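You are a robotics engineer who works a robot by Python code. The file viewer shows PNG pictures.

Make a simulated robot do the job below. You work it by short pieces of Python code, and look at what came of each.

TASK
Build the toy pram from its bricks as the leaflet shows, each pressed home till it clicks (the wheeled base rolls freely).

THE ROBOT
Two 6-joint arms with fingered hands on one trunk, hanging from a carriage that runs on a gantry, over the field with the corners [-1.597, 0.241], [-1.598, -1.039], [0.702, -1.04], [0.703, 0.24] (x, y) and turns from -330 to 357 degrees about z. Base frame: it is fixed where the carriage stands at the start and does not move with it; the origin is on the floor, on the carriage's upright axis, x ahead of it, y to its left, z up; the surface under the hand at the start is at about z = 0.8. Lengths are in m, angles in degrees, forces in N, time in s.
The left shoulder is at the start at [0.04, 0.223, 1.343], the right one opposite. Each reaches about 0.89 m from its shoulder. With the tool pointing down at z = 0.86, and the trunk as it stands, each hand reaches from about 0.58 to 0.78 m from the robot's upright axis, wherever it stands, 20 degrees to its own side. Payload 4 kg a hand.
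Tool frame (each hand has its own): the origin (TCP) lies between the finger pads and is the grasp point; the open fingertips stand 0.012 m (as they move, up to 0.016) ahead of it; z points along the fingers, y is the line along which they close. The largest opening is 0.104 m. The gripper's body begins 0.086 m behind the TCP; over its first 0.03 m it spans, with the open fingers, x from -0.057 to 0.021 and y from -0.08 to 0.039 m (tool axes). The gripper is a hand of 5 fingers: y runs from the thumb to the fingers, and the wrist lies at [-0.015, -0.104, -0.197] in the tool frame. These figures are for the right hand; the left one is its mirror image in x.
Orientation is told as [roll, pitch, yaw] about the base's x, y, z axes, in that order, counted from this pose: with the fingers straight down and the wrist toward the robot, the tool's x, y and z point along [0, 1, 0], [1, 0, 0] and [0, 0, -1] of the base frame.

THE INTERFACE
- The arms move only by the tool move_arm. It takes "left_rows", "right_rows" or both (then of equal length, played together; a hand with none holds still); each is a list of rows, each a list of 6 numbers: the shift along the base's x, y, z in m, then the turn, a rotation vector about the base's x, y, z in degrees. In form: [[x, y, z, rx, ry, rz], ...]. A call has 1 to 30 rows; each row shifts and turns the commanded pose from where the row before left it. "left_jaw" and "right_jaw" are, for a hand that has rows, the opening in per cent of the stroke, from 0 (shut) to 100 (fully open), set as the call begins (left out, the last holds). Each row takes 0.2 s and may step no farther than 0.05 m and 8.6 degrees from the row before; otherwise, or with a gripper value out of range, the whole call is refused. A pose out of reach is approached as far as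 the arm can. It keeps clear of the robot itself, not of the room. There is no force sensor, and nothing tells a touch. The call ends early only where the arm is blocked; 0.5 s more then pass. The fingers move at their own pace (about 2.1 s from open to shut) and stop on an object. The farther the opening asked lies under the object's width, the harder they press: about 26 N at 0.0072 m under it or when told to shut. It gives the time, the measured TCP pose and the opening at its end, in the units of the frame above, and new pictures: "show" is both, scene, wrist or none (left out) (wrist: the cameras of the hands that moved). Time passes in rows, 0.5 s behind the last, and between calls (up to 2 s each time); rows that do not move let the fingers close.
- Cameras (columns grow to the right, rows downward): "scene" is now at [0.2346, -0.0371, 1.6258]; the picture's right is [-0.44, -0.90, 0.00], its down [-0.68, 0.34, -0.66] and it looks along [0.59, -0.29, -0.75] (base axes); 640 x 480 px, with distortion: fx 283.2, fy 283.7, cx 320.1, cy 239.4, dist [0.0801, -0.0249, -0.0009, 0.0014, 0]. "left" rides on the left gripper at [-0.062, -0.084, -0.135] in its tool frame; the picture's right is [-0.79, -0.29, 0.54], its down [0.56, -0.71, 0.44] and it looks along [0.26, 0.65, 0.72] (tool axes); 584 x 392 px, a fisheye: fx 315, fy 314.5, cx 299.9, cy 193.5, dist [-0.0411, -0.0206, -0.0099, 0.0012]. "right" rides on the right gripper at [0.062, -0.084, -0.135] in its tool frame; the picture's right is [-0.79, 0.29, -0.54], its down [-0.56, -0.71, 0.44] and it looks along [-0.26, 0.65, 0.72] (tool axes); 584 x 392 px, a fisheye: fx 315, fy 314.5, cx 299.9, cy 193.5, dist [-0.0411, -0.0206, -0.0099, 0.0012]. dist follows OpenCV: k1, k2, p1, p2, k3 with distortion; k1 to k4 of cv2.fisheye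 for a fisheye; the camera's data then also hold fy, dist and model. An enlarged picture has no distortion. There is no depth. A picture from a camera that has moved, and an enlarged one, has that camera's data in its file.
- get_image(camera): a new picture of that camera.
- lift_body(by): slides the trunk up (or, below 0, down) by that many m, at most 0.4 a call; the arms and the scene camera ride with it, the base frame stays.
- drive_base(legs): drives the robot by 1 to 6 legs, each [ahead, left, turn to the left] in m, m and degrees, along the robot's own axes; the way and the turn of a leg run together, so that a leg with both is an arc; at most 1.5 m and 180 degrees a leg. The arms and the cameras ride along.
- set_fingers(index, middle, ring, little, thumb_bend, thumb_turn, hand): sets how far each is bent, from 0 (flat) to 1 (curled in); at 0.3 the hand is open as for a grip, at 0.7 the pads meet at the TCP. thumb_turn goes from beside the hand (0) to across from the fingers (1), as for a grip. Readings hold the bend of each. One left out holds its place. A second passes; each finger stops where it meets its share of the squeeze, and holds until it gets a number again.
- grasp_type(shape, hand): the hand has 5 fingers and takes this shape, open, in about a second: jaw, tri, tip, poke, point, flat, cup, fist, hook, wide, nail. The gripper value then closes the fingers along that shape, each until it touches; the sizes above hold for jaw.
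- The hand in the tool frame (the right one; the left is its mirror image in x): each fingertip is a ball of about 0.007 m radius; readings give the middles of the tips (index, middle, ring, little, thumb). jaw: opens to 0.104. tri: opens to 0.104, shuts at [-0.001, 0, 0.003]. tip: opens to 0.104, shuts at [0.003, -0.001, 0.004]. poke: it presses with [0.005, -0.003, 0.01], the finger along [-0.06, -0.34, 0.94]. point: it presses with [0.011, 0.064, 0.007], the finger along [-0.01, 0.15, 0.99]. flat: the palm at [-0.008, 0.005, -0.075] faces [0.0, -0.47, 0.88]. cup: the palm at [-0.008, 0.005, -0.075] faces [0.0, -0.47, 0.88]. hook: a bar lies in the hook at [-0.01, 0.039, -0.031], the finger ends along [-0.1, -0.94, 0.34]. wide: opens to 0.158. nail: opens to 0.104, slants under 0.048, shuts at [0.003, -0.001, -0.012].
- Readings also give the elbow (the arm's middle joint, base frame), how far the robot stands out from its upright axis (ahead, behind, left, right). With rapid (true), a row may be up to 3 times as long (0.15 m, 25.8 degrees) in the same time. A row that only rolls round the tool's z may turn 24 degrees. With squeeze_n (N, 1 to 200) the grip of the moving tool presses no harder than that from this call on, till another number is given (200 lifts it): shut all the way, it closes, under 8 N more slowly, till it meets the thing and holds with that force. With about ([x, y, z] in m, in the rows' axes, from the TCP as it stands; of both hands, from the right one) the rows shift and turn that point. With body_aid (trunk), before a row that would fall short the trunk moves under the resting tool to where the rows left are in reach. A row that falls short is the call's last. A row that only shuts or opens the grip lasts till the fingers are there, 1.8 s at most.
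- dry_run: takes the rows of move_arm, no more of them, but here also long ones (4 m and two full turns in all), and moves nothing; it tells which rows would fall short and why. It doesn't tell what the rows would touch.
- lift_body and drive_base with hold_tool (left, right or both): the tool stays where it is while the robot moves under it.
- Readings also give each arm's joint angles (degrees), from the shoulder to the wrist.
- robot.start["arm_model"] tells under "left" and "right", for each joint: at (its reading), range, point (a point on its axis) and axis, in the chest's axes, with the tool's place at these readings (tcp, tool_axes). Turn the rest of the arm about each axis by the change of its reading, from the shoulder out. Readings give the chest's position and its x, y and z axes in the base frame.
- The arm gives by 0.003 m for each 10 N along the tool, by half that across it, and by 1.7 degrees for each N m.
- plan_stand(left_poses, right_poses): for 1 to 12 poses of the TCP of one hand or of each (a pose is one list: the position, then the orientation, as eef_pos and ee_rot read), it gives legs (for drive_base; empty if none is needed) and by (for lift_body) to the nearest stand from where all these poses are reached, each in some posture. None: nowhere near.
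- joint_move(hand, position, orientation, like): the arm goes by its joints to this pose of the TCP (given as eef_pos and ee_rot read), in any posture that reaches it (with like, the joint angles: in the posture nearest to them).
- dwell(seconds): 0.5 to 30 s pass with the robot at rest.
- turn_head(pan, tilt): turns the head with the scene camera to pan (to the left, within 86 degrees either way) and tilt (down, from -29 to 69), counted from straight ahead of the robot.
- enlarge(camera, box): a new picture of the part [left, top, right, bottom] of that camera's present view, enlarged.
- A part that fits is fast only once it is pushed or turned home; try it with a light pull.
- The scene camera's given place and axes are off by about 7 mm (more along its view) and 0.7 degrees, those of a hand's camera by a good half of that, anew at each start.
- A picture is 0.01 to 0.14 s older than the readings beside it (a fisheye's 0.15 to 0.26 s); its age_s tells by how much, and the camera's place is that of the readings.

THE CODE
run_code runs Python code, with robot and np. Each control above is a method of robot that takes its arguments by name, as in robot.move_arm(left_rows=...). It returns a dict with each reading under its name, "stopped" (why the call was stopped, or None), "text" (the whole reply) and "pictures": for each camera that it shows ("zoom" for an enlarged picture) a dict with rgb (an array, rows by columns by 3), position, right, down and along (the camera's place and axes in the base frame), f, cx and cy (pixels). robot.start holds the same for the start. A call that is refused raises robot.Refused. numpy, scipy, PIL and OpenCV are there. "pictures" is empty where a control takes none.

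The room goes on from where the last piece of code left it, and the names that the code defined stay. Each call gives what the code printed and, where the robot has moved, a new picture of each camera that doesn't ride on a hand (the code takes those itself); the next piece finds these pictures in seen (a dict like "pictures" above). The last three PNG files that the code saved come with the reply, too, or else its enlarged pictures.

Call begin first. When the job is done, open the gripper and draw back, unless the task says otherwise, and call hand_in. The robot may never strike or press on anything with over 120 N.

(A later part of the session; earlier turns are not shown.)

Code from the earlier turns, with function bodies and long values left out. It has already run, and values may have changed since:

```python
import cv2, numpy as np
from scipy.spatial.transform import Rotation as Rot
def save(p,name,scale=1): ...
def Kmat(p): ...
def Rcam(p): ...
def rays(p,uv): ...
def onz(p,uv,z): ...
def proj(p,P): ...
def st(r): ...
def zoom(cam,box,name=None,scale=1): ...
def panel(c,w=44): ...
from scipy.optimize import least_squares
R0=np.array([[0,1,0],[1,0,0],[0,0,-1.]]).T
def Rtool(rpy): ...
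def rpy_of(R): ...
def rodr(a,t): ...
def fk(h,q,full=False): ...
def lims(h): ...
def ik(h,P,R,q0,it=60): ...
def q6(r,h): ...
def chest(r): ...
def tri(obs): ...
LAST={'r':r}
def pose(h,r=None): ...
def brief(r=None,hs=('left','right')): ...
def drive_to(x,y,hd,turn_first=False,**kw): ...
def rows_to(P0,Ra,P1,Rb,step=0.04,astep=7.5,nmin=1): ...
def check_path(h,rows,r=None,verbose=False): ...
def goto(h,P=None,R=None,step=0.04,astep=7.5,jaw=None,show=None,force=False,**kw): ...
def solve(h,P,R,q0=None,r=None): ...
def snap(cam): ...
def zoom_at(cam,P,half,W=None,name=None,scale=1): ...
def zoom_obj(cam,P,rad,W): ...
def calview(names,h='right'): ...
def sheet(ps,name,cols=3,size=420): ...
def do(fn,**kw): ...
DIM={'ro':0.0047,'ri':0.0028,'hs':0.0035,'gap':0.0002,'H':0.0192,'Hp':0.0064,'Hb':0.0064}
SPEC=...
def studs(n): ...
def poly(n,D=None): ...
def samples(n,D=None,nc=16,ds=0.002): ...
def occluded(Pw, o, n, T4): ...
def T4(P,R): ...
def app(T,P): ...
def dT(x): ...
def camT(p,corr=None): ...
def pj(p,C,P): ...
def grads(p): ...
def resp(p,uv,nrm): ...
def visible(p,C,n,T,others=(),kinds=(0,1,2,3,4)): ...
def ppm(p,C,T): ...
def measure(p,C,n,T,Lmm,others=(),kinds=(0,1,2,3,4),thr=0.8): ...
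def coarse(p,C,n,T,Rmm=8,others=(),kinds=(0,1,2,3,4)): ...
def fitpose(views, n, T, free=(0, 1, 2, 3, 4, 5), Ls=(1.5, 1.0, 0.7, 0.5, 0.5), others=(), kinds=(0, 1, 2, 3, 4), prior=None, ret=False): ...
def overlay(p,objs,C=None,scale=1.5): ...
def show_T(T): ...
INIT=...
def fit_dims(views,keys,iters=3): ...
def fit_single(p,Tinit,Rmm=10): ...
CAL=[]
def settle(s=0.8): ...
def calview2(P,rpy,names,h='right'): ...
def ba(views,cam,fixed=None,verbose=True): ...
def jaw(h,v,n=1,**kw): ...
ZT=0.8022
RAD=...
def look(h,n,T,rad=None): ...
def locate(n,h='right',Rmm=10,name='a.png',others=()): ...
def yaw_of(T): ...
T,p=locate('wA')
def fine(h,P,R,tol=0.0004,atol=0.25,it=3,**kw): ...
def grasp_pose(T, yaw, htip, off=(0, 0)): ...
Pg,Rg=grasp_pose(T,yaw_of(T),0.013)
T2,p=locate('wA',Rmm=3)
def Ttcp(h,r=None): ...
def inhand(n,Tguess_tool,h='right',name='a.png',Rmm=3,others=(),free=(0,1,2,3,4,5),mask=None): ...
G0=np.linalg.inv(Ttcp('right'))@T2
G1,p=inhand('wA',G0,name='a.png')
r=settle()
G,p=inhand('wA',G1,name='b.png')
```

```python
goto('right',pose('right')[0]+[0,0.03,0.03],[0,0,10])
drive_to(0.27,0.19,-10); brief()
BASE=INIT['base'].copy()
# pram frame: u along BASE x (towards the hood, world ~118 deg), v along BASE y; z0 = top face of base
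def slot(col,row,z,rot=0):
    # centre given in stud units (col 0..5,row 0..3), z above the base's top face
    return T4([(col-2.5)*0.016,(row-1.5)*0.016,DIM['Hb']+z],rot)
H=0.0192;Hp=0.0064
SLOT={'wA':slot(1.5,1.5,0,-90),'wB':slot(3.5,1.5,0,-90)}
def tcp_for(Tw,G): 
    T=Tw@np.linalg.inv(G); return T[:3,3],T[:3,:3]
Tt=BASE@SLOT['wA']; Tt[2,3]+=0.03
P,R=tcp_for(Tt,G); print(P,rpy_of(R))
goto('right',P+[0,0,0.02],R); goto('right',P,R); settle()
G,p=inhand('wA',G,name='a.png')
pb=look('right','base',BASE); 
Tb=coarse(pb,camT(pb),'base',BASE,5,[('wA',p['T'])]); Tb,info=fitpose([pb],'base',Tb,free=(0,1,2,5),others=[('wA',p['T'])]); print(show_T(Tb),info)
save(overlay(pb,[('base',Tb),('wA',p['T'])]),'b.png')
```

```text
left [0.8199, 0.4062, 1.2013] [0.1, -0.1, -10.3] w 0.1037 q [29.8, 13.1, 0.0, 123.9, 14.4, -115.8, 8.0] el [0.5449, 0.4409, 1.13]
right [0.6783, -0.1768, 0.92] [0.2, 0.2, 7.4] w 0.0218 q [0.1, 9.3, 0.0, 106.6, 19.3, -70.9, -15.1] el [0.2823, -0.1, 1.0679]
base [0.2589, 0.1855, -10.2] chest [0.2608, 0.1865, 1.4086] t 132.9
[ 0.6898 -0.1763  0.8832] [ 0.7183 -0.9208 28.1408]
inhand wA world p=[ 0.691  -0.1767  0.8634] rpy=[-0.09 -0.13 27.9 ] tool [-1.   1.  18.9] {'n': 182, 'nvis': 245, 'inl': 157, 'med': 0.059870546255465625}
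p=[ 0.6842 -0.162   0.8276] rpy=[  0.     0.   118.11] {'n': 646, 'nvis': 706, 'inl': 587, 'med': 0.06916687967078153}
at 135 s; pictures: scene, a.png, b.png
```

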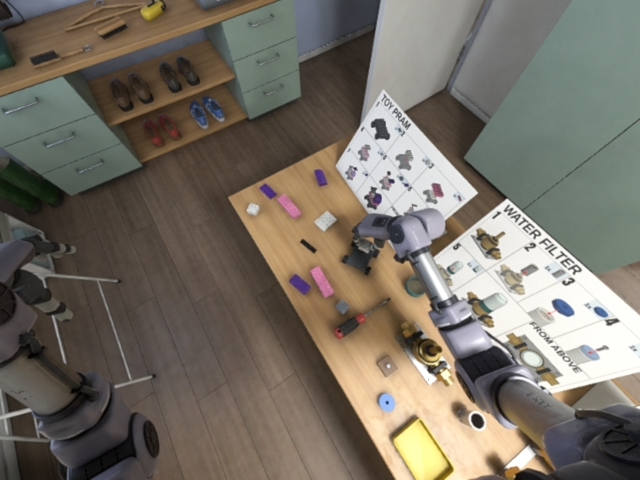

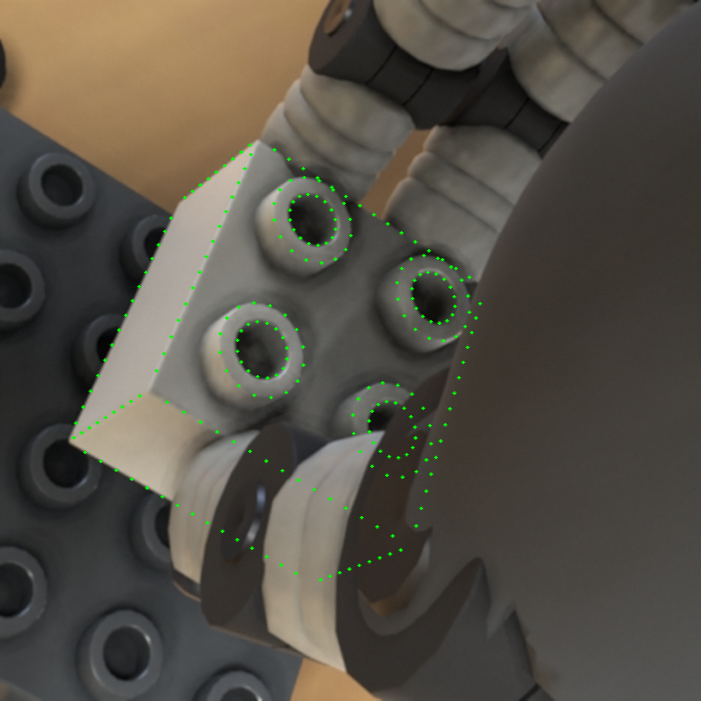

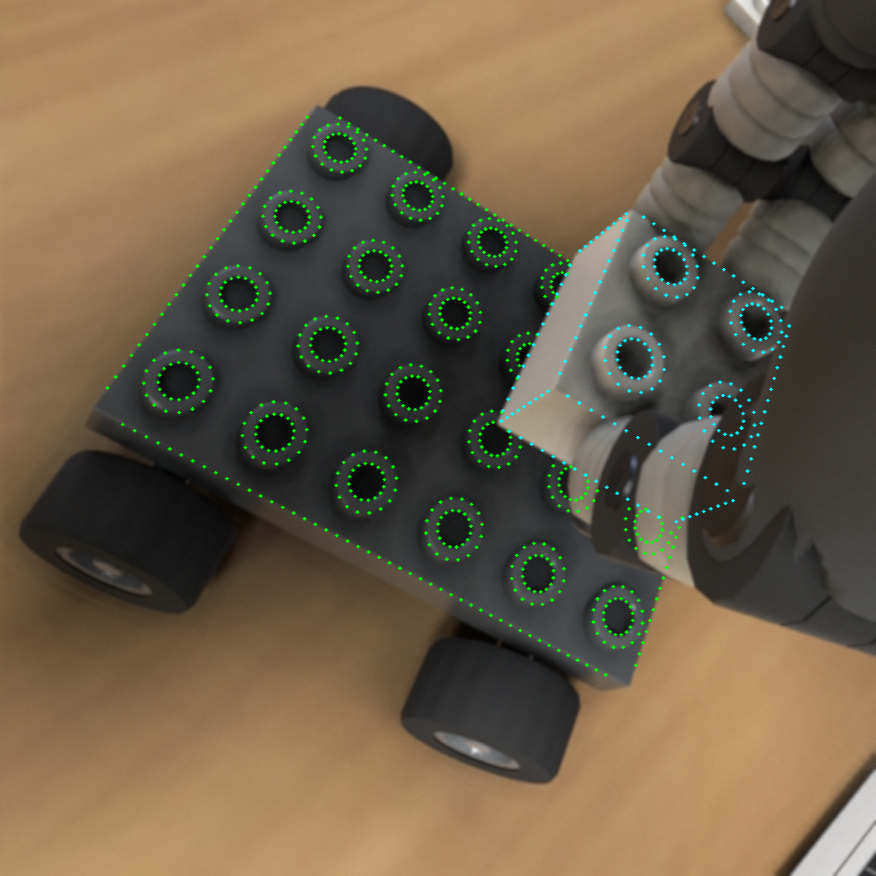

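```python
PLACED=[]
def parts(Tb): return [('base',Tb)]+[(n,Tb@SLOT[n]) for n in PLACED]
def fit_asm(views,Tb,free=(0,1,2,5),Ls=(1.5,1.0,0.7,0.5,0.5),others=(),use=None):
    free=list(free); Cs=[camT(p) for p in views]; sc=np.array([1e-3]*3+[0.02]*3)
    for L in Ls:
        ps=parts(Tb); M=[]
        for p,C in zip(views,Cs):
            for i,(n,T) in enumerate(ps):
                if use and n not in use: continue
                oth=[o for j,o in enumerate(ps) if j!=i]+list(others)
                if len(visible(p,C,n,T,oth)[0])<6: continue
                m=measure(p,C,n,T,L,oth); m['Pb']=app(np.linalg.inv(Tb)@T,m['P']); M.append((p,C,m,ppm(p,C,T)))
        def mk(x):
            xx=np.zeros(6); xx[free]=x*sc[free]; return Tb@dT(xx)
        def f(x):
            Tn=mk(x); return np.concatenate([m['w']*((pj(p,C,app(Tn,m['Pb']))-m['uv'])*m['n']).sum(1)/k for p,C,m,k in M])
        sol=least_squares(f,np.zeros(len(free)),loss='cauchy',f_scale=0.2*L+0.03); Tb=mk(sol.x)
    res=sol.fun
    return Tb,dict(n=len(res),inl=int((abs(res)<0.2).sum()),med=round(float(np.median(abs(res))),3))
def coarse_asm(p,Tb,Rmm=4,others=()):
    C=camT(p); ps=parts(Tb); U=[];N=[]
    for i,(n,T) in enumerate(ps):
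        v=visible(p,C,n,T,[o for j,o in enumerate(ps) if j!=i]+list(others)); U.append(v[2]); N.append(v[3])
    uv=np.vstack(U); nr=np.vstack(N); k=ppm(p,C,Tb)
    sel=np.random.RandomState(0).permutation(len(uv))[:300]; uv=uv[sel]; nr=nr[sel]
    g=np.arange(-Rmm,Rmm+.01,0.4)*k; D=np.array([(a,b) for a in g for b in g])
    s=np.minimum(resp(p,uv[None]+D[:,None,:],nr[None]),5).mean(1); d=D[s.argmax()]
    T=Tb.copy(); P=T[:3,3]+C[:3,:2]@d/k/1000; o=C[:3,3]; T[:3,3]=o+(P-o)*(Tb[2,3]-o[2])/(P[2]-o[2]); return T
def flat(T): return T4(T[:3,3],yaw_of(T))
def err_of(n,Tw,Tb):
    S=Tb@SLOT[n]; d=Tb[:3,:3].T@(Tw[:3,3]-S[:3,3]); rv=Tb[:3,:3].T@Rot.from_matrix(Tw[:3,:3]@S[:3,:3].T).as_rotvec(degrees=True)
    return np.r_[d*1000,rv]
ST={'G':G,'Tb':Tb}
def rel(n,h='right',save_=True,Rb=3,Rg=2,bfree=(0,1,2,5)):
    Tt=Ttcp(h); T=Tt@ST['G']; Tb=flat(ST['Tb'])
    W=snap(h)
    p=zoom_obj(h,app(T,[0,0,DIM[SPEC[n][2]]*0.7]),RAD[n],W)
    top=max([0.0]+[SLOT[m][2,3] for m in PLACED])
    pb=zoom_obj(h,app(Tb,[0,0,0.006+top*0.6]),0.068+top*0.2,W)
    if Rg: T=coarse(p,camT(p),n,T,Rg)
    T,i1=fitpose([p],n,T,Ls=(1.5,1.0,0.7,0.5,0.5))
    if Rb: Tb=coarse_asm(pb,Tb,Rb,[(n,T)])
    Tb,i2=fit_asm([pb],Tb,others=[(n,T)],free=bfree)
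    ST.update(G=np.linalg.inv(Tt)@T,Tb=Tb,T=T,p=p,pb=pb); e=err_of(n,T,Tb); ST['e']=e
    print(f"err uvz={e[:3].round(2)} rot={e[3:].round(2)} | tool {(ST['G'][:3,3]*1000).round(1)} | base {Tb[:3,3].round(4)} {yaw_of(Tb):.2f} | tcp {Tt[:3,3].round(4)} | {i1['inl']}/{i1['nvis']} {i2['inl']}/{i2['n']}")
    if save_: sheet([overlay(p,[(n,T)]),overlay(pb,[(n,T)]+parts(Tb))],'a.png',2,700)
    return e
def nudge(h,d,rv=(0,0,0),about=None,n=1,wait=0.6,**kw):
    a={h+'_rows':[[float(x)/n for x in list(d)+list(rv)]]*n}
    if about is not None: a['about']=[float(x) for x in about]
    r=do('move_arm',**a,**kw)
    if wait: r=settle(max(wait,0.5))
    return r
def correct(n,z,h='right',gain=1.0,rot=(1,1,1)):
    e=ST['e']; Rb=ST['Tb'][:3,:3]
    d=Rb@np.array([-e[0]*gain,-e[1]*gain,z-e[2]])/1000; rv=-Rb@(e[3:]*np.array(rot))*gain
    k=max(1,int(np.ceil(np.linalg.norm(d)/0.008)),int(np.ceil(np.linalg.norm(rv)/4)))
    return nudge(h,d,rv,about=ST['T'][:3,3]-pose(h)[0],n=k)
e=rel('wA')
for i in range(4):
    correct('wA',8); e=rel('wA')
```

```text
err uvz=[-0.21  0.93 29.62] rot=[-0.13  0.12 -0.24] | tool [-1.   0.9 18.7] | base [ 0.6841 -0.162   0.8276] 118.11 | tcp [ 0.6896 -0.1766  0.8823] | 157/245 597/645
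err uvz=[-0.01  0.11  7.73] rot=[ 0.04  0.13 -0.18] | tool [-1.1  0.6 17.7] | base [ 0.6845 -0.1627  0.8281] 118.08 | tcp [ 0.6907 -0.1765  0.8599] | 155/245 482/566
err uvz=[0.34 0.28 8.82] rot=[ 0.21 -0.23  0.3 ] | tool [-0.9  0.6 18.1] | base [ 0.6839 -0.1619  0.828 ] 118.07 | tcp [ 0.69   -0.1757  0.8614] | 160/245 492/560
err uvz=[0.12 0.15 7.48] rot=[-0.03  0.14 -0.21] | tool [-0.5 -0.4 17.4] | base [ 0.6833 -0.162   0.8281] 117.99 | tcp [ 0.6906 -0.1758  0.8594] | 160/245 484/554
err uvz=[-0.62 -0.88  8.49] rot=[-0.47 -0.07  0.31] | tool [ 0.1 -0.  17.4] | base [ 0.6843 -0.1611  0.8287] 118.17 | tcp [ 0.6928 -0.1758  0.861 ] | 159/245 486/572
at 140 s; pictures: scene, a.png
```

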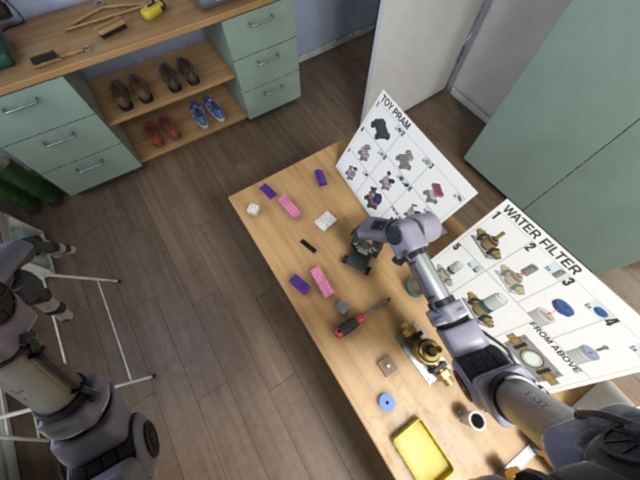

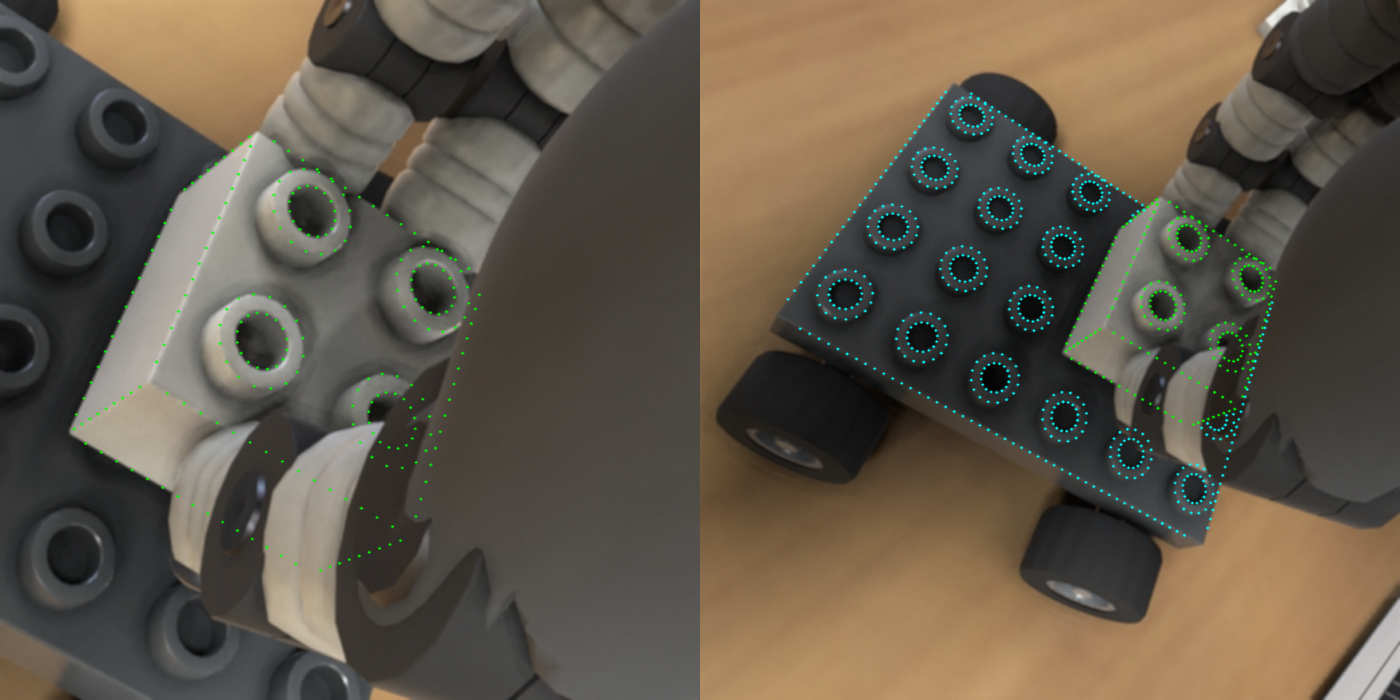

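```python
Rb=ST['Tb'][:3,:3]
for d in [(0,0,0),(0,0,0),(0,0.5,0),(0,0.5,0),(0.5,0,0),(0,0,-0.5),(0,0,-0.5),(0,0,-0.5)]:
    nudge('right',Rb@np.array(d)/1000); print(d,end=' '); e=rel('wA',save_=False,Rb=0,Rg=0)
```

```text
(0, 0, 0) err uvz=[-0.58 -0.6   8.54] rot=[-0.47  0.03  0.28] | tool [ 0.2 -0.1 17.3] | base [ 0.6844 -0.1611  0.8288] 118.16 | tcp [ 0.6927 -0.1759  0.861 ] | 165/245 504/567
(0, 0, 0) err uvz=[-0.56 -0.61  8.59] rot=[-0.45  0.    0.26] | tool [ 0.1 -0.2 17.2] | base [ 0.6843 -0.1611  0.8288] 118.17 | tcp [ 0.6927 -0.1758  0.861 ] | 162/245 498/569
(0, 0.5, 0) err uvz=[-0.58 -0.66  8.51] rot=[-0.49  0.01  0.27] | tool [ 0.2 -0.1 17.3] | base [ 0.6843 -0.1611  0.8288] 118.17 | tcp [ 0.6927 -0.1759  0.861 ] | 166/245 497/567
(0, 0.5, 0) err uvz=[-0.11  0.7   8.35] rot=[-0.56 -0.02  0.38] | tool [-0.9  0.7 18.9] | base [ 0.6848 -0.1617  0.8271] 118.10 | tcp [ 0.6905 -0.1762  0.8608] | 166/245 475/561
(0.5, 0, 0) err uvz=[-0.19  0.69  8.53] rot=[-0.54  0.    0.32] | tool [-0.9  0.6 18.8] | base [ 0.6848 -0.1616  0.827 ] 118.09 | tcp [ 0.6906 -0.1762  0.8608] | 162/245 487/569
(0, 0, -0.5) err uvz=[ 0.46 -0.19  7.39] rot=[-0.51 -0.38  0.16] | tool [ 0.2  0.3 17.1] | base [ 0.6842 -0.1614  0.8282] 118.03 | tcp [ 0.6913 -0.1758  0.859 ] | 158/245 486/558
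(0, 0, -0.5) err uvz=[2.05 0.71 6.42] rot=[-0.32 -1.12 -1.  ] | tool [ 0.7  0.7 17. ] | base [ 0.6848 -0.161   0.8291] 118.03 | tcp [ 0.6903 -0.175   0.8589] | 151/244 473/539
(0, 0, -0.5) err uvz=[1.97 0.55 6.39] rot=[-0.33 -1.15 -0.94] | tool [ 0.6  0.7 17. ] | base [ 0.6847 -0.1611  0.8291] 118.01 | tcp [ 0.6903 -0.175   0.8589] | 154/244 475/547
at 148 s; pictures: scene, 287_zoom.png, 291_zoom.png, 292_zoom.png
```

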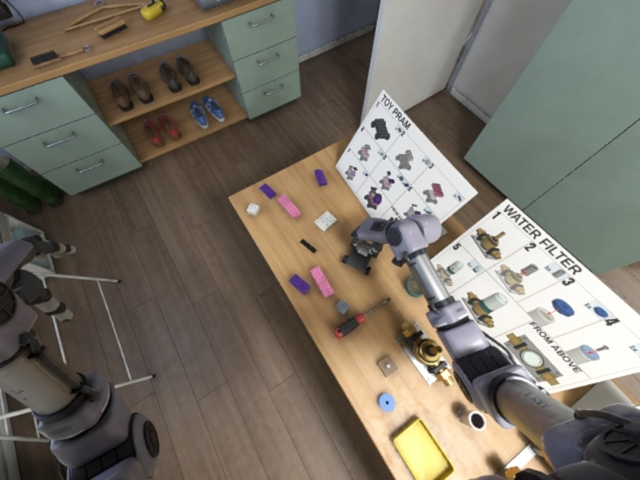

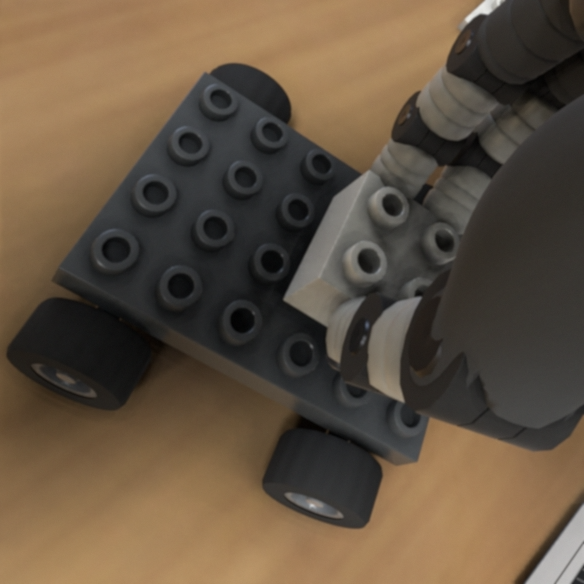

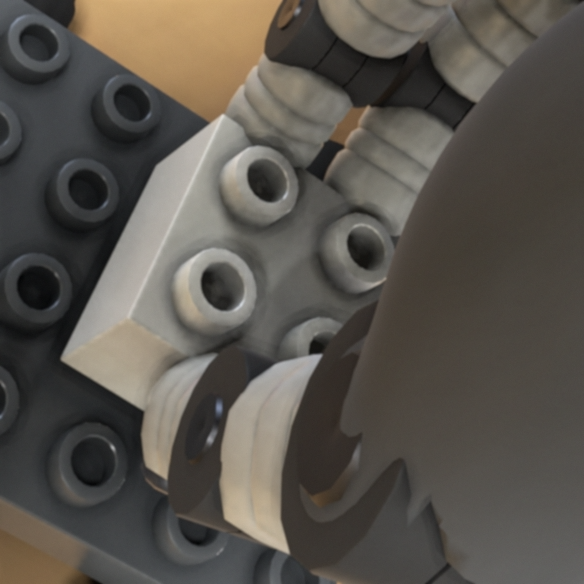

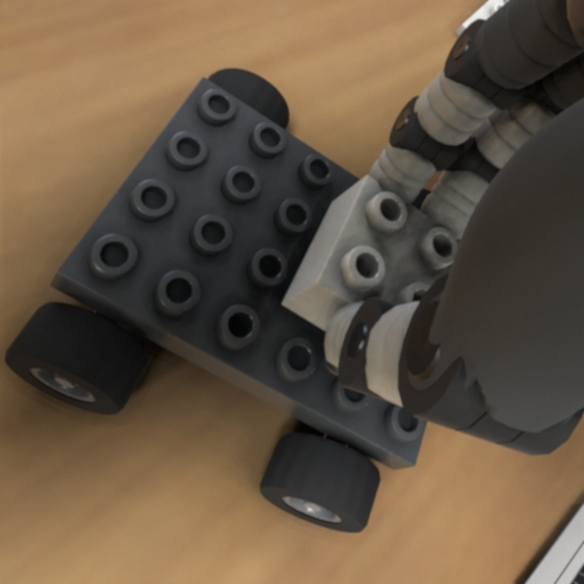

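```python
def rel(n,h='right',save_=True,Rb=3,Rg=2,bfree=(0,1,2,5),quiet=False):
    W=snap(h); W['cam']=h; C=camT(W); Tt=Ttcp(h)
    T=C@ST['Gc'] if ST.get('Gc') is not None else Tt@ST['G']
    Tb=flat(ST['Tb'])
    p=zoom_obj(h,app(T,[0,0,DIM[SPEC[n][2]]*0.7]),RAD[n],W)
    top=max([0.0]+[SLOT[m][2,3] for m in PLACED])
    pb=zoom_obj(h,app(Tb,[0,0,0.006+top*0.6]),0.068+top*0.2,W)
    for k in ('position','right','down','along'): pb[k]=p[k]
    C=camT(p)
    if Rg: T=coarse(p,C,n,T,Rg)
    T,i1=fitpose([p],n,T,Ls=(1.2,1.0,0.7,0.5,0.5))
    if Rb: Tb=coarse_asm(pb,Tb,Rb,[(n,T)])
    Tb,i2=fit_asm([pb],Tb,others=[(n,T)],free=bfree)
    ST.update(G=np.linalg.inv(Tt)@T,Gc=np.linalg.inv(C)@T,Tb=Tb,T=T,p=p,pb=pb); e=err_of(n,T,Tb); ST['e']=e
    Gt=MOUNT[h]@ST['Gc']
    print(f"err uvz={e[:3].round(2)} rot={e[3:].round(2)} | in hand {(Gt[:3,3]*1000).round(1)} | base {Tb[:3,3].round(4)} {yaw_of(Tb):.2f} | tcp {Tt[:3,3].round(4)} | {i1['inl']}/{i1['nvis']} {i2['inl']}/{i2['n']}")
    if save_: sheet([overlay(p,[(n,T)]),overlay(pb,[(n,T)]+parts(Tb))],'a.png',2,700)
    return e
Ms=[np.linalg.inv(T4(*p['tcp']))@camT(p) for p in CAL]
MOUNT={'right':T4(np.mean([m[:3,3] for m in Ms],0),Rot.from_matrix([m[:3,:3] for m in Ms]).mean().as_matrix())}
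print(MOUNT['right'],np.std([m[:3,3] for m in Ms],0))
ST['G']=G; ST['Gc']=None
e=rel('wA'); e=rel('wA')
```

```text
[[-0.7876 -0.56   -0.2572  0.0577]
 [ 0.2896 -0.7048  0.6476 -0.0789]
 [-0.5439  0.4356  0.7172 -0.1366]
 [ 0.      0.      0.      1.    ]] [0.0011 0.0008 0.0005]
err uvz=[1.96 0.52 6.33] rot=[-0.35 -1.12 -0.93] | in hand [ 0.2  0.1 17.5] | base [ 0.6847 -0.1611  0.8292] 118.00 | tcp [ 0.6903 -0.175   0.8589] | 153/244 475/544
err uvz=[1.96 0.48 6.3 ] rot=[-0.32 -1.16 -0.89] | in hand [ 0.2  0.1 17.5] | base [ 0.6847 -0.1611  0.8292] 117.98 | tcp [ 0.6903 -0.175   0.8589] | 154/244 475/546
at 148 s; pictures: a.png
```

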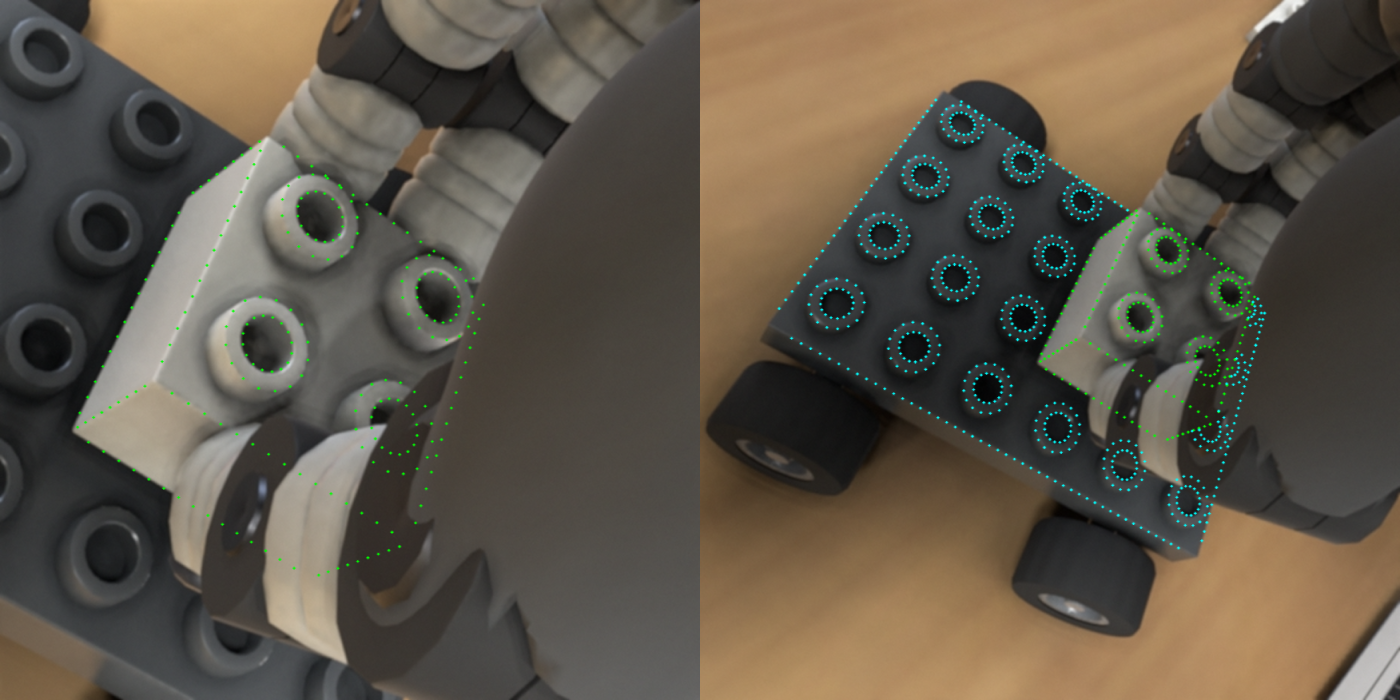

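```python
def dbg(h='right'):
    Tt=np.linalg.inv(ST['Tb'])@camT(ST['p'])@np.linalg.inv(MOUNT[h]); Gt=MOUNT[h]@ST['Gc']
    r=LAST['r']
    print('   hand in pram',(Tt[:3,3]*1000).round(2),rpy_of(Tt[:3,:3]).round(2),'brick rot in hand',Rot.from_matrix(R0@Gt[:3,:3]).as_euler('xyz',degrees=True).round(2),r[h+'_ee_rot'],r[h+'_joint angles'],r[h+'_grip_width'],r['chest position'])
dbg()
settle(2); rel('wA',save_=False); dbg()
for i in range(4):
    correct('wA',7,gain=0.8); rel('wA',save_=False); dbg()
```

```text
hand in pram [-14.5    1.03  30.16] [  1.01  -1.37 -89.66] brick rot in hand [ 0.12  1.03 -1.25] [0.9, -1.3, 28.5] [4.9, 12.9, 0.0, 91.1, 38.5, -66.8, -42.1] 0.0214 [0.2608, 0.1866, 1.4086]
err uvz=[1.66 0.5  6.28] rot=[-0.23 -1.26 -0.07] | in hand [-0.1  0.1 17.5] | base [ 0.6847 -0.1611  0.8292] 118.02 | tcp [ 0.6903 -0.175   0.8589] | 163/245 467/544
   hand in pram [-14.52   1.07  30.14] [  1.01  -1.37 -89.7 ] brick rot in hand [ 0.25  1.13 -0.4 ] [0.9, -1.3, 28.5] [4.9, 12.9, 0.0, 91.1, 38.5, -66.8, -42.1] 0.0214 [0.2608, 0.1866, 1.4086]
err uvz=[-0.39  0.45  6.6 ] rot=[ 0.34 -0.18 -0.14] | in hand [-0.1  0.1 17.3] | base [ 0.6846 -0.161   0.8281] 118.05 | tcp [ 0.6905 -0.1762  0.8582] | 163/245 489/561
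   hand in pram [-16.32   0.72  30.29] [  0.07  -0.74 -89.63] brick rot in hand [ 0.11  1.08 -0.51] [0.0, -0.7, 28.6] [5.1, 12.4, 0.0, 91.1, 36.9, -66.9, -42.2] 0.0214 [0.2608, 0.1866, 1.4086]
err uvz=[ 0.05 -0.55  7.36] rot=[-0.01 -0.13 -0.12] | in hand [-0.1  0.1 17.4] | base [ 0.6852 -0.1613  0.8276] 118.06 | tcp [ 0.6925 -0.1751  0.8599] | 157/245 476/565
   hand in pram [-15.81  -0.09  31.16] [ -0.08  -1.16 -89.69] brick rot in hand [ 0.2   1.15 -0.43] [-0.1, -1.1, 28.4] [4.9, 12.4, 0.0, 91.4, 37.1, -66.6, -42.3] 0.0214 [0.261, 0.1867, 1.4086]
err uvz=[-0.45 -0.58  6.26] rot=[ 0.1  -0.43  1.84] | in hand [-0.8  0.2 17.5] | base [ 0.6843 -0.1616  0.8282] 118.15 | tcp [ 0.6911 -0.175   0.8584] | 160/245 488/555
   hand in pram [-15.64  -0.05  30.14] [ -0.09  -1.16 -89.72] brick rot in hand [0.55 1.25 1.57] [-0.1, -1.1, 28.4] [4.9, 12.4, 0.0, 91.2, 37.1, -66.5, -42.4] 0.021 [0.2608, 0.1866, 1.4086]
err uvz=[0.23 0.3  7.11] rot=[-0.48  0.06  0.07] | in hand [-0.6  0.  17.6] | base [ 0.6834 -0.1612  0.8279] 118.14 | tcp [ 0.6903 -0.1746  0.8594] | 164/245 472/547
   hand in pram [-15.02   0.72  31.05] [ -0.57  -1.37 -91.05] brick rot in hand [0.54 0.87 1.12] [-0.6, -1.3, 27.2] [4.1, 12.1, 0.0, 92.1, 36.0, -65.6, -41.1] 0.0206 [0.2608, 0.1866, 1.4086]
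at 155 s; pictures: scene, 318_zoom.png, 322_zoom.png, 323_zoom.png
```

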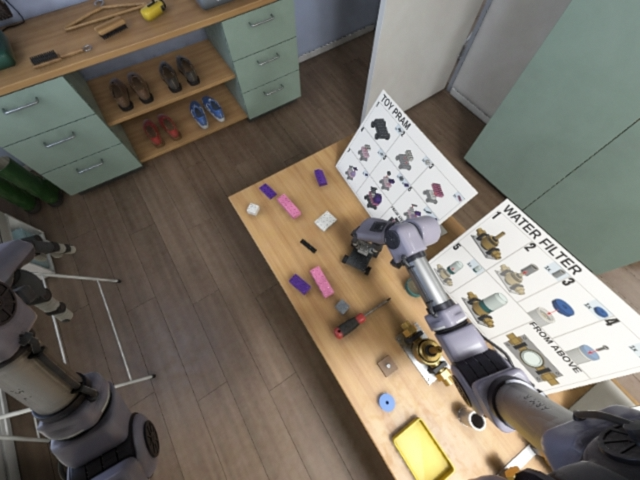

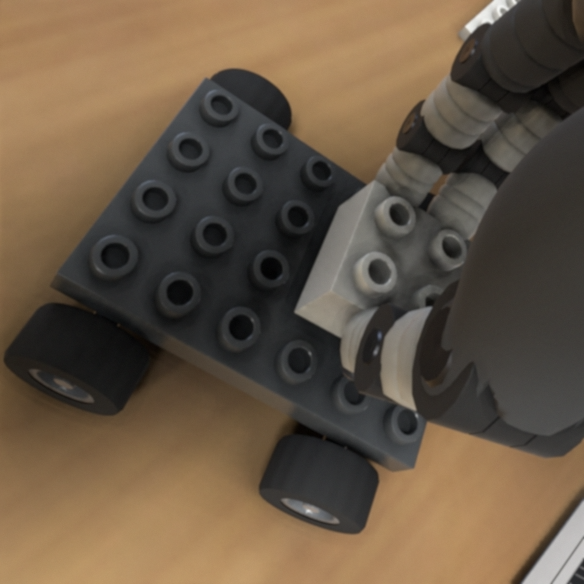

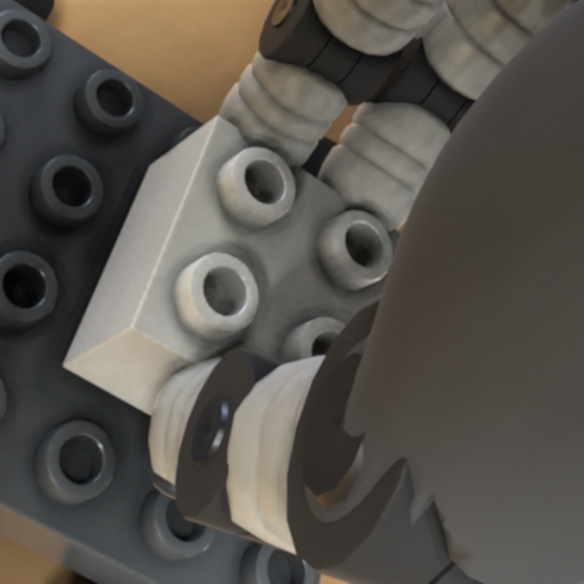

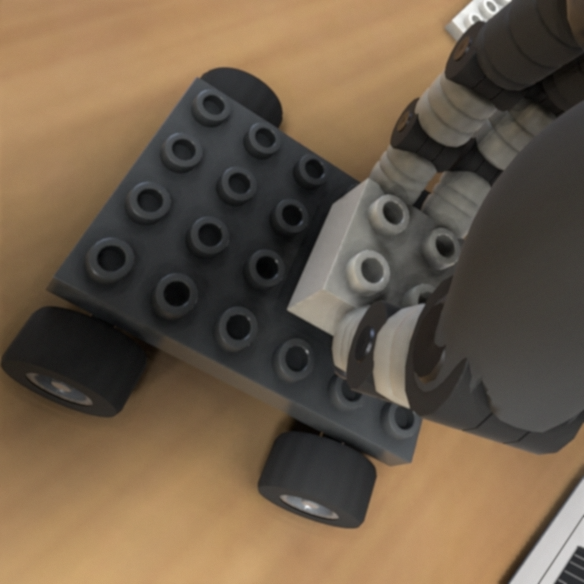

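```python
for i in range(4):
    nudge('right',[0,0,-0.002]); rel('wA',save_=True); dbg()
```

```text
err uvz=[1.35 0.6  5.51] rot=[-1.03  0.05 -3.28] | in hand [ 0.5 -0.2 17.5] | base [ 0.6831 -0.1605  0.8283] 117.96 | tcp [ 0.6905 -0.1748  0.8576] | 159/245 455/535
   hand in pram [-15.07   0.82  29.38] [ -0.41  -1.46 -90.93] brick rot in hand [ 0.33  0.44 -2.35] [-0.6, -1.3, 27.2] [4.2, 12.1, 0.0, 91.8, 36.0, -65.4, -41.2] 0.0206 [0.2608, 0.1866, 1.4086]
err uvz=[0.66 0.93 4.5 ] rot=[-0.66  0.65 -1.56] | in hand [-0.2 -0.4 17.1] | base [ 0.6845 -0.1607  0.8286] 118.02 | tcp [ 0.6905 -0.1755  0.8566] | 162/245 450/543
   hand in pram [-14.98   0.91  27.96] [ -0.56  -1.44 -90.97] brick rot in hand [-0.1   0.77 -0.58] [-0.7, -1.3, 27.2] [4.2, 12.0, 0.0, 91.5, 36.0, -65.2, -41.4] 0.0206 [0.2608, 0.1865, 1.4086]
err uvz=[0.64 0.79 4.28] rot=[-0.43  0.58 -1.44] | in hand [-0.2 -0.5 17. ] | base [ 0.6848 -0.1613  0.8288] 118.01 | tcp [ 0.6909 -0.176   0.8564] | 163/245 459/543
   hand in pram [-14.97   0.74  27.66] [ -0.62  -1.43 -90.96] brick rot in hand [ 0.03  1.   -0.47] [-0.7, -1.3, 27.2] [4.2, 12.0, 0.0, 91.4, 36.0, -65.1, -41.5] 0.0208 [0.2609, 0.1864, 1.4086]
err uvz=[0.69 0.87 4.49] rot=[-0.07  0.59 -1.39] | in hand [-0.2 -0.5 16.7] | base [ 0.6847 -0.1625  0.8291] 118.09 | tcp [ 0.6908 -0.1754  0.8551] | 159/245 442/540
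   hand in pram [-14.9    0.69  27.6 ] [ -0.72  -1.27 -90.98] brick rot in hand [ 0.12  1.19 -0.4 ] [-0.7, -1.5, 27.1] [4.2, 12.0, 0.0, 91.4, 35.9, -65.0, -41.6] 0.0209 [0.261, 0.1863, 1.4086]
at 159 s; pictures: scene, a.png
```

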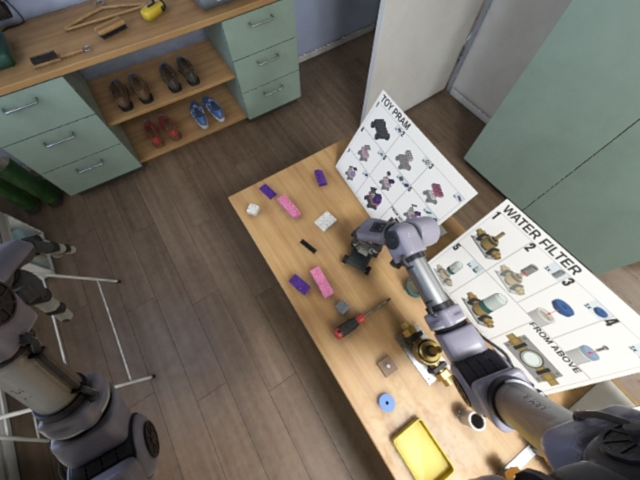

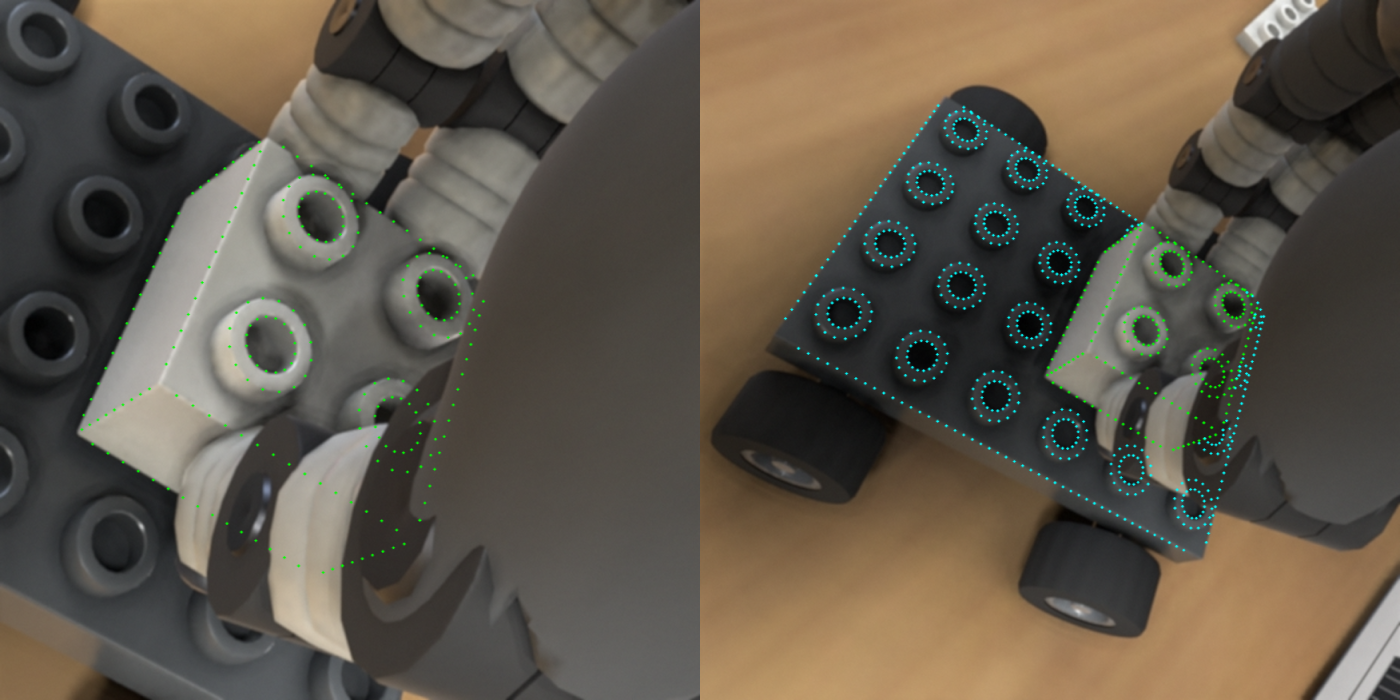

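```python
for i in range(2):
    nudge('right',[0,0,-0.0025]); rel('wA',save_=True); dbg()
```

```text
err uvz=[0.67 0.87 4.38] rot=[ 0.07  0.52 -1.31] | in hand [-0.2 -0.7 16.4] | base [ 0.6861 -0.1648  0.828 ] 118.07 | tcp [ 0.6917 -0.1783  0.8564] | 163/244 453/536
   hand in pram [-14.9    0.54  27.14] [ -0.79  -1.38 -91.  ] brick rot in hand [ 0.26  1.45 -0.29] [-0.8, -1.3, 27.1] [4.4, 12.1, 0.0, 91.1, 36.0, -64.8, -41.7] 0.021 [0.2611, 0.1861, 1.4086]
err uvz=[0.77 0.78 4.39] rot=[ 0.14  0.47 -0.4 ] | in hand [-0.6 -0.9 15.8] | base [ 0.6869 -0.1657  0.8283] 118.09 | tcp [ 0.6928 -0.1785  0.854 ] | 166/244 447/533
   hand in pram [-14.41   0.25  26.57] [ -0.84  -1.38 -91.01] brick rot in hand [0.38 1.51 0.63] [-0.9, -1.3, 27.1] [4.5, 12.0, 0.0, 90.8, 35.9, -64.7, -41.8] 0.0219 [0.262, 0.1863, 1.4084]
at 162 s; pictures: scene, a.png
```

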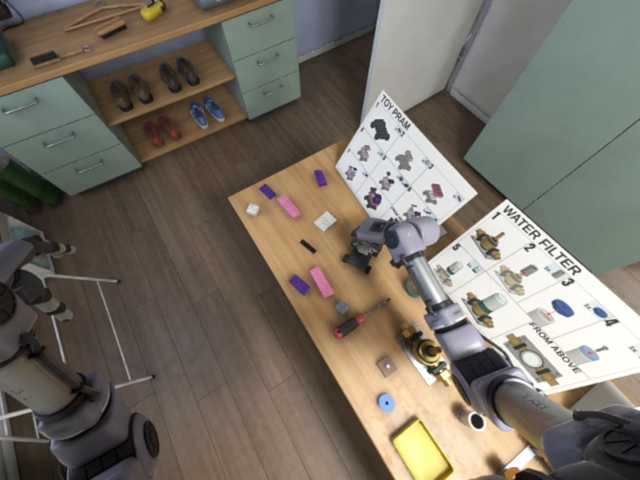

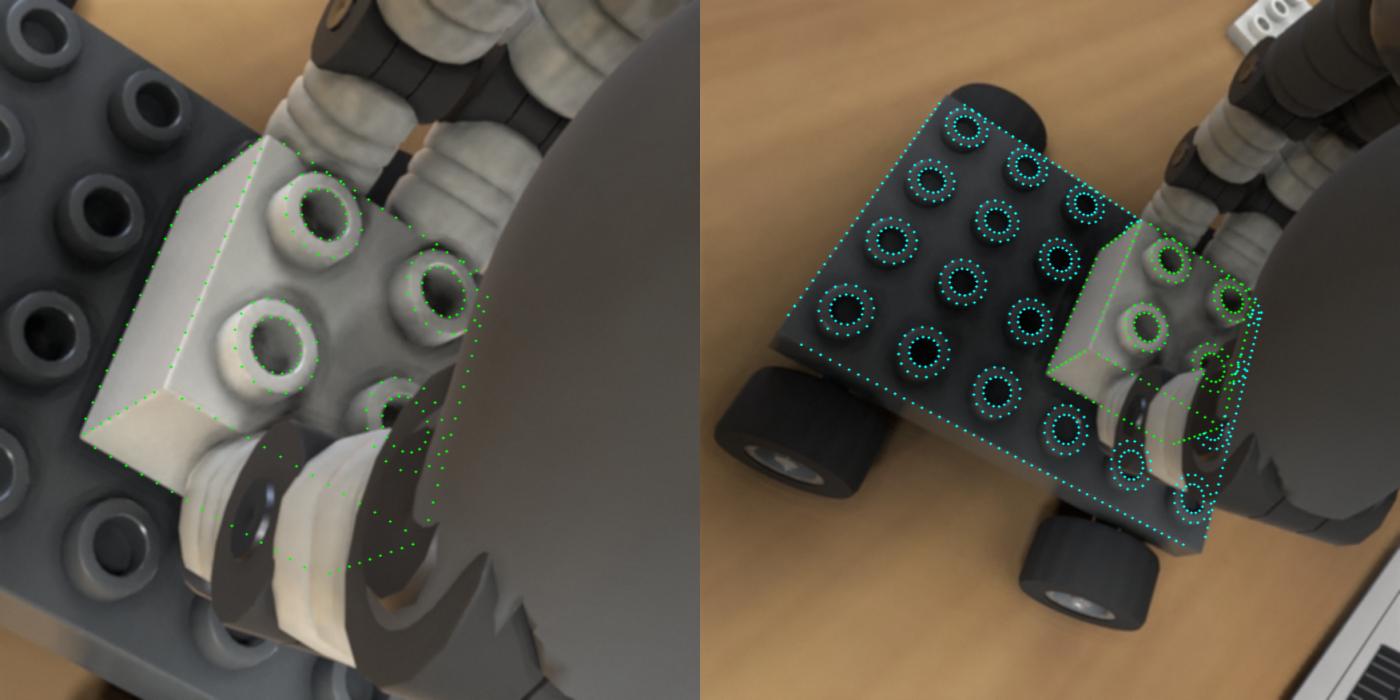

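```python
nudge('right',[0,0,-0.0]); nudge('right',[0,0,0.012],n=3); rel('wA',save_=False,Rb=6); dbg()
jaw('right',0,2,squeeze_n=12); settle(); rel('wA',save_=False); dbg()
for i in range(3):
    settle(1); rel('wA',save_=False); dbg()
```

```text
err uvz=[0.12 0.99 7.59] rot=[-0.93  1.02 -1.04] | in hand [-0.5 -0.4 16.9] | base [ 0.6831 -0.1613  0.8292] 118.02 | tcp [ 0.6901 -0.1756  0.8589] | 166/245 465/545
   hand in pram [-15.2    1.01  30.86] [ -0.51  -1.38 -91.03] brick rot in hand [-0.51  0.44  0.  ] [-0.5, -1.4, 27.1] [4.1, 12.2, 0.0, 92.1, 36.0, -65.6, -41.1] 0.0217 [0.262, 0.1875, 1.4092]
err uvz=[0.46 1.11 7.18] rot=[-0.56  1.18 -1.86] | in hand [-0.2 -0.5 17.2] | base [ 0.6831 -0.1612  0.8291] 118.05 | tcp [ 0.6901 -0.1756  0.8588] | 165/245 468/545
   hand in pram [-15.16   1.05  30.79] [ -0.5   -1.39 -91.06] brick rot in hand [-0.69  0.82 -0.79] [-0.5, -1.4, 27.1] [4.2, 12.2, 0.0, 92.1, 36.0, -65.6, -41.1] 0.0246 [0.262, 0.1875, 1.4092]
err uvz=[0.3  1.1  7.19] rot=[-0.38  0.93 -1.12] | in hand [-0.4 -0.4 17.2] | base [ 0.6831 -0.1612  0.8291] 118.05 | tcp [ 0.6901 -0.1756  0.8587] | 171/245 458/542
   hand in pram [-15.16   1.08  30.76] [ -0.51  -1.38 -91.06] brick rot in hand [-0.42  0.99 -0.04] [-0.5, -1.4, 27.1] [4.2, 12.2, 0.0, 92.0, 36.0, -65.5, -41.1] 0.0246 [0.262, 0.1875, 1.4092]
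err uvz=[0.3  1.12 7.2 ] rot=[-0.38  0.9  -1.1 ] | in hand [-0.4 -0.4 17.2] | base [ 0.6832 -0.1612  0.8291] 118.06 | tcp [ 0.6901 -0.1756  0.8587] | 171/245 461/541
   hand in pram [-15.16   1.1   30.78] [ -0.51  -1.39 -91.07] brick rot in hand [-0.4   0.99 -0.02] [-0.5, -1.4, 27.1] [4.2, 12.2, 0.0, 92.0, 36.0, -65.5, -41.1] 0.0246 [0.262, 0.1875, 1.4092]
err uvz=[0.31 1.15 7.22] rot=[-0.38  0.9  -1.12] | in hand [-0.4 -0.4 17.2] | base [ 0.6832 -0.1612  0.8291] 118.07 | tcp [ 0.6901 -0.1756  0.8587] | 173/245 476/543
   hand in pram [-15.15   1.14  30.81] [ -0.51  -1.38 -91.08] brick rot in hand [-0.39  1.   -0.03] [-0.5, -1.4, 27.1] [4.2, 12.2, 0.0, 92.0, 36.0, -65.5, -41.1] 0.0246 [0.262, 0.1875, 1.4092]
at 169 s; pictures: scene, 376_zoom.png, 379_zoom.png, 380_zoom.png
```

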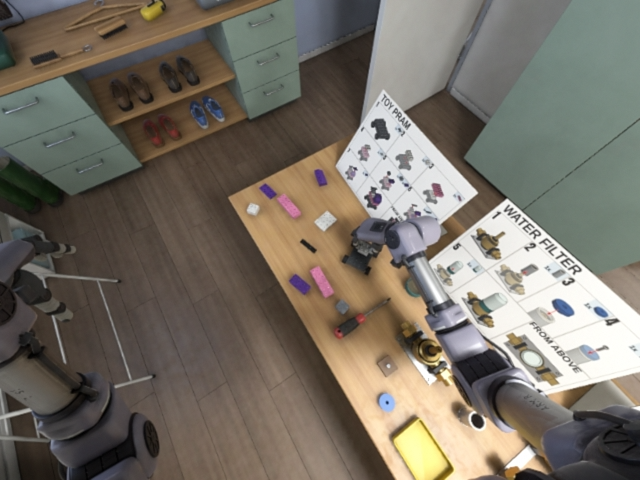

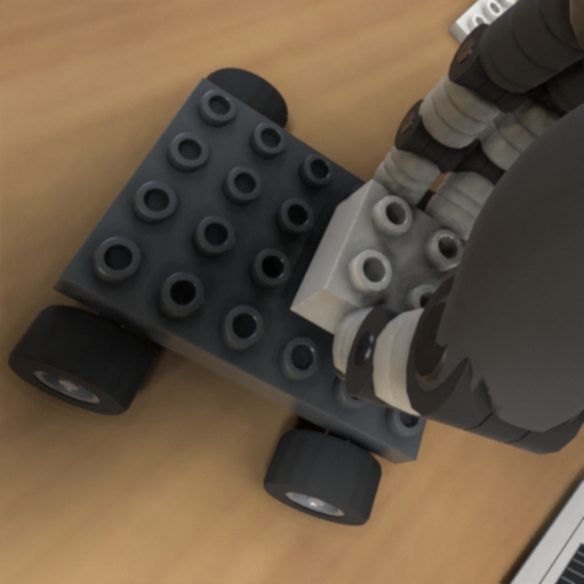

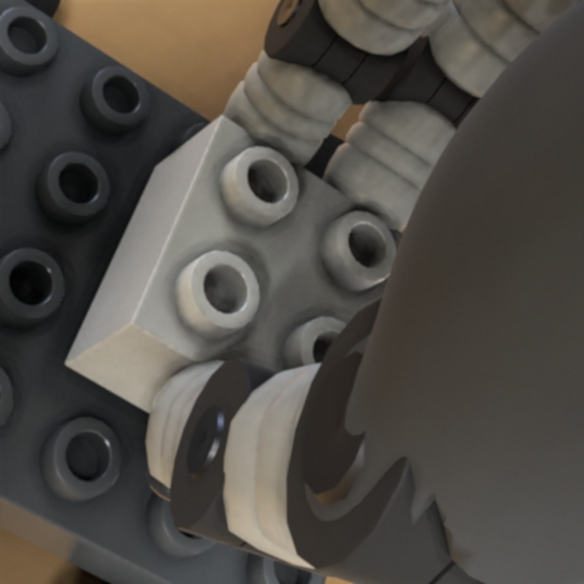

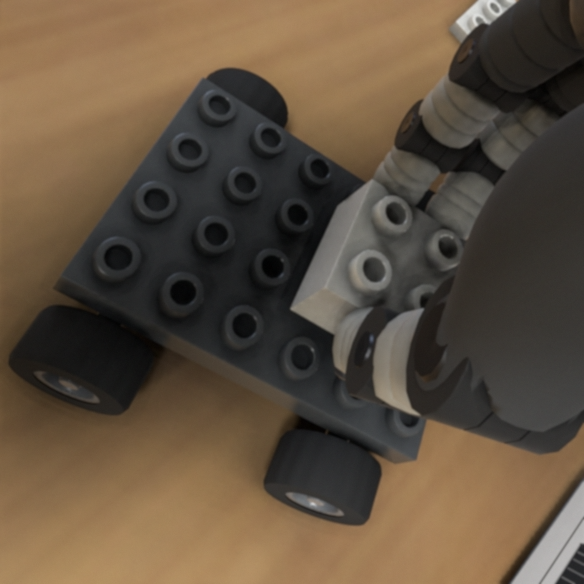

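```python
def servo(n,h='right',zs=(6.0,7.3),tol=0.3,atol=0.6,ttol=1.0,it=8,tgt=(0,0)):
    for i in range(it):
        e=ST['e'].copy(); e[:2]-=tgt
        if max(abs(e[0]),abs(e[1]))<tol and abs(e[5])<atol and max(abs(e[3]),abs(e[4]))<ttol and e[2]<max(zs)+0.8: return True
        z=zs[0] if abs(e[2]-zs[0])>abs(e[2]-zs[1]) else zs[1]
        rot=[1.0*(abs(e[3])>ttol*0.6),1.0*(abs(e[4])>ttol*0.6),1.0*(abs(e[5])>atol*0.5)]
        ST['e']=e; correct(n,z,h,gain=0.85 if np.hypot(e[0],e[1])<1.5 else 1,rot=rot); rel(n,h,save_=False,Rb=2,Rg=0)
    return False
ok=servo('wA'); print(ok)
if ok:
    nudge('right',[0,0,-(ST['e'][2]-3.0)/1000],n=2); rel('wA'); dbg()
```

```text
err uvz=[0.01 0.76 5.81] rot=[-0.01  0.12 -0.33] | in hand [-0.4 -0.4 17.3] | base [ 0.684  -0.162   0.8278] 118.17 | tcp [ 0.6914 -0.1758  0.8578] | 167/245 468/536
err uvz=[ 0.41 -0.31  6.61] rot=[0.02 0.08 0.25] | in hand [-0.4 -0.4 17.3] | base [ 0.6843 -0.1616  0.8278] 118.05 | tcp [ 0.6916 -0.1752  0.8589] | 165/245 471/548
err uvz=[-0.69 -0.65  7.51] rot=[-0.11  0.29  0.37] | in hand [-0.5 -0.5 17.4] | base [ 0.6849 -0.1609  0.8288] 118.02 | tcp [ 0.6923 -0.1753  0.8608] | 160/245 481/564
err uvz=[-0.13  1.32  6.39] rot=[-0.4   1.11 -0.16] | in hand [-0.7 -0.6 17.4] | base [ 0.6846 -0.1616  0.829 ] 118.20 | tcp [ 0.6905 -0.1747  0.8591] | 166/245 468/537
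err uvz=[0.44 0.23 7.03] rot=[-0.57  0.09  0.04] | in hand [-0.7 -0.5 17.7] | base [ 0.6845 -0.1614  0.8289] 118.07 | tcp [ 0.6919 -0.1749  0.8592] | 156/245 477/543
err uvz=[-0.45 -0.27  6.14] rot=[-0.55  0.17 -0.02] | in hand [-0.7 -0.6 17.6] | base [ 0.6843 -0.1622  0.8271] 118.19 | tcp [ 0.6923 -0.1766  0.8594] | 162/245 478/540
err uvz=[0.6  0.33 6.94] rot=[-0.4   0.07  0.05] | in hand [-0.7 -0.5 17.7] | base [ 0.6843 -0.161   0.8279] 118.13 | tcp [ 0.6901 -0.1752  0.8592] | 158/245 469/551
err uvz=[ 0.3  -0.39  7.37] rot=[-1.86 -2.74  0.49] | in hand [ 0.  -0.3 17.4] | base [ 0.6852 -0.1619  0.8275] 118.09 | tcp [ 0.6914 -0.1765  0.8605] | 155/245 478/553
False
at 178 s; pictures: scene, 416_zoom.png, 420_zoom.png, 421_zoom.png
```

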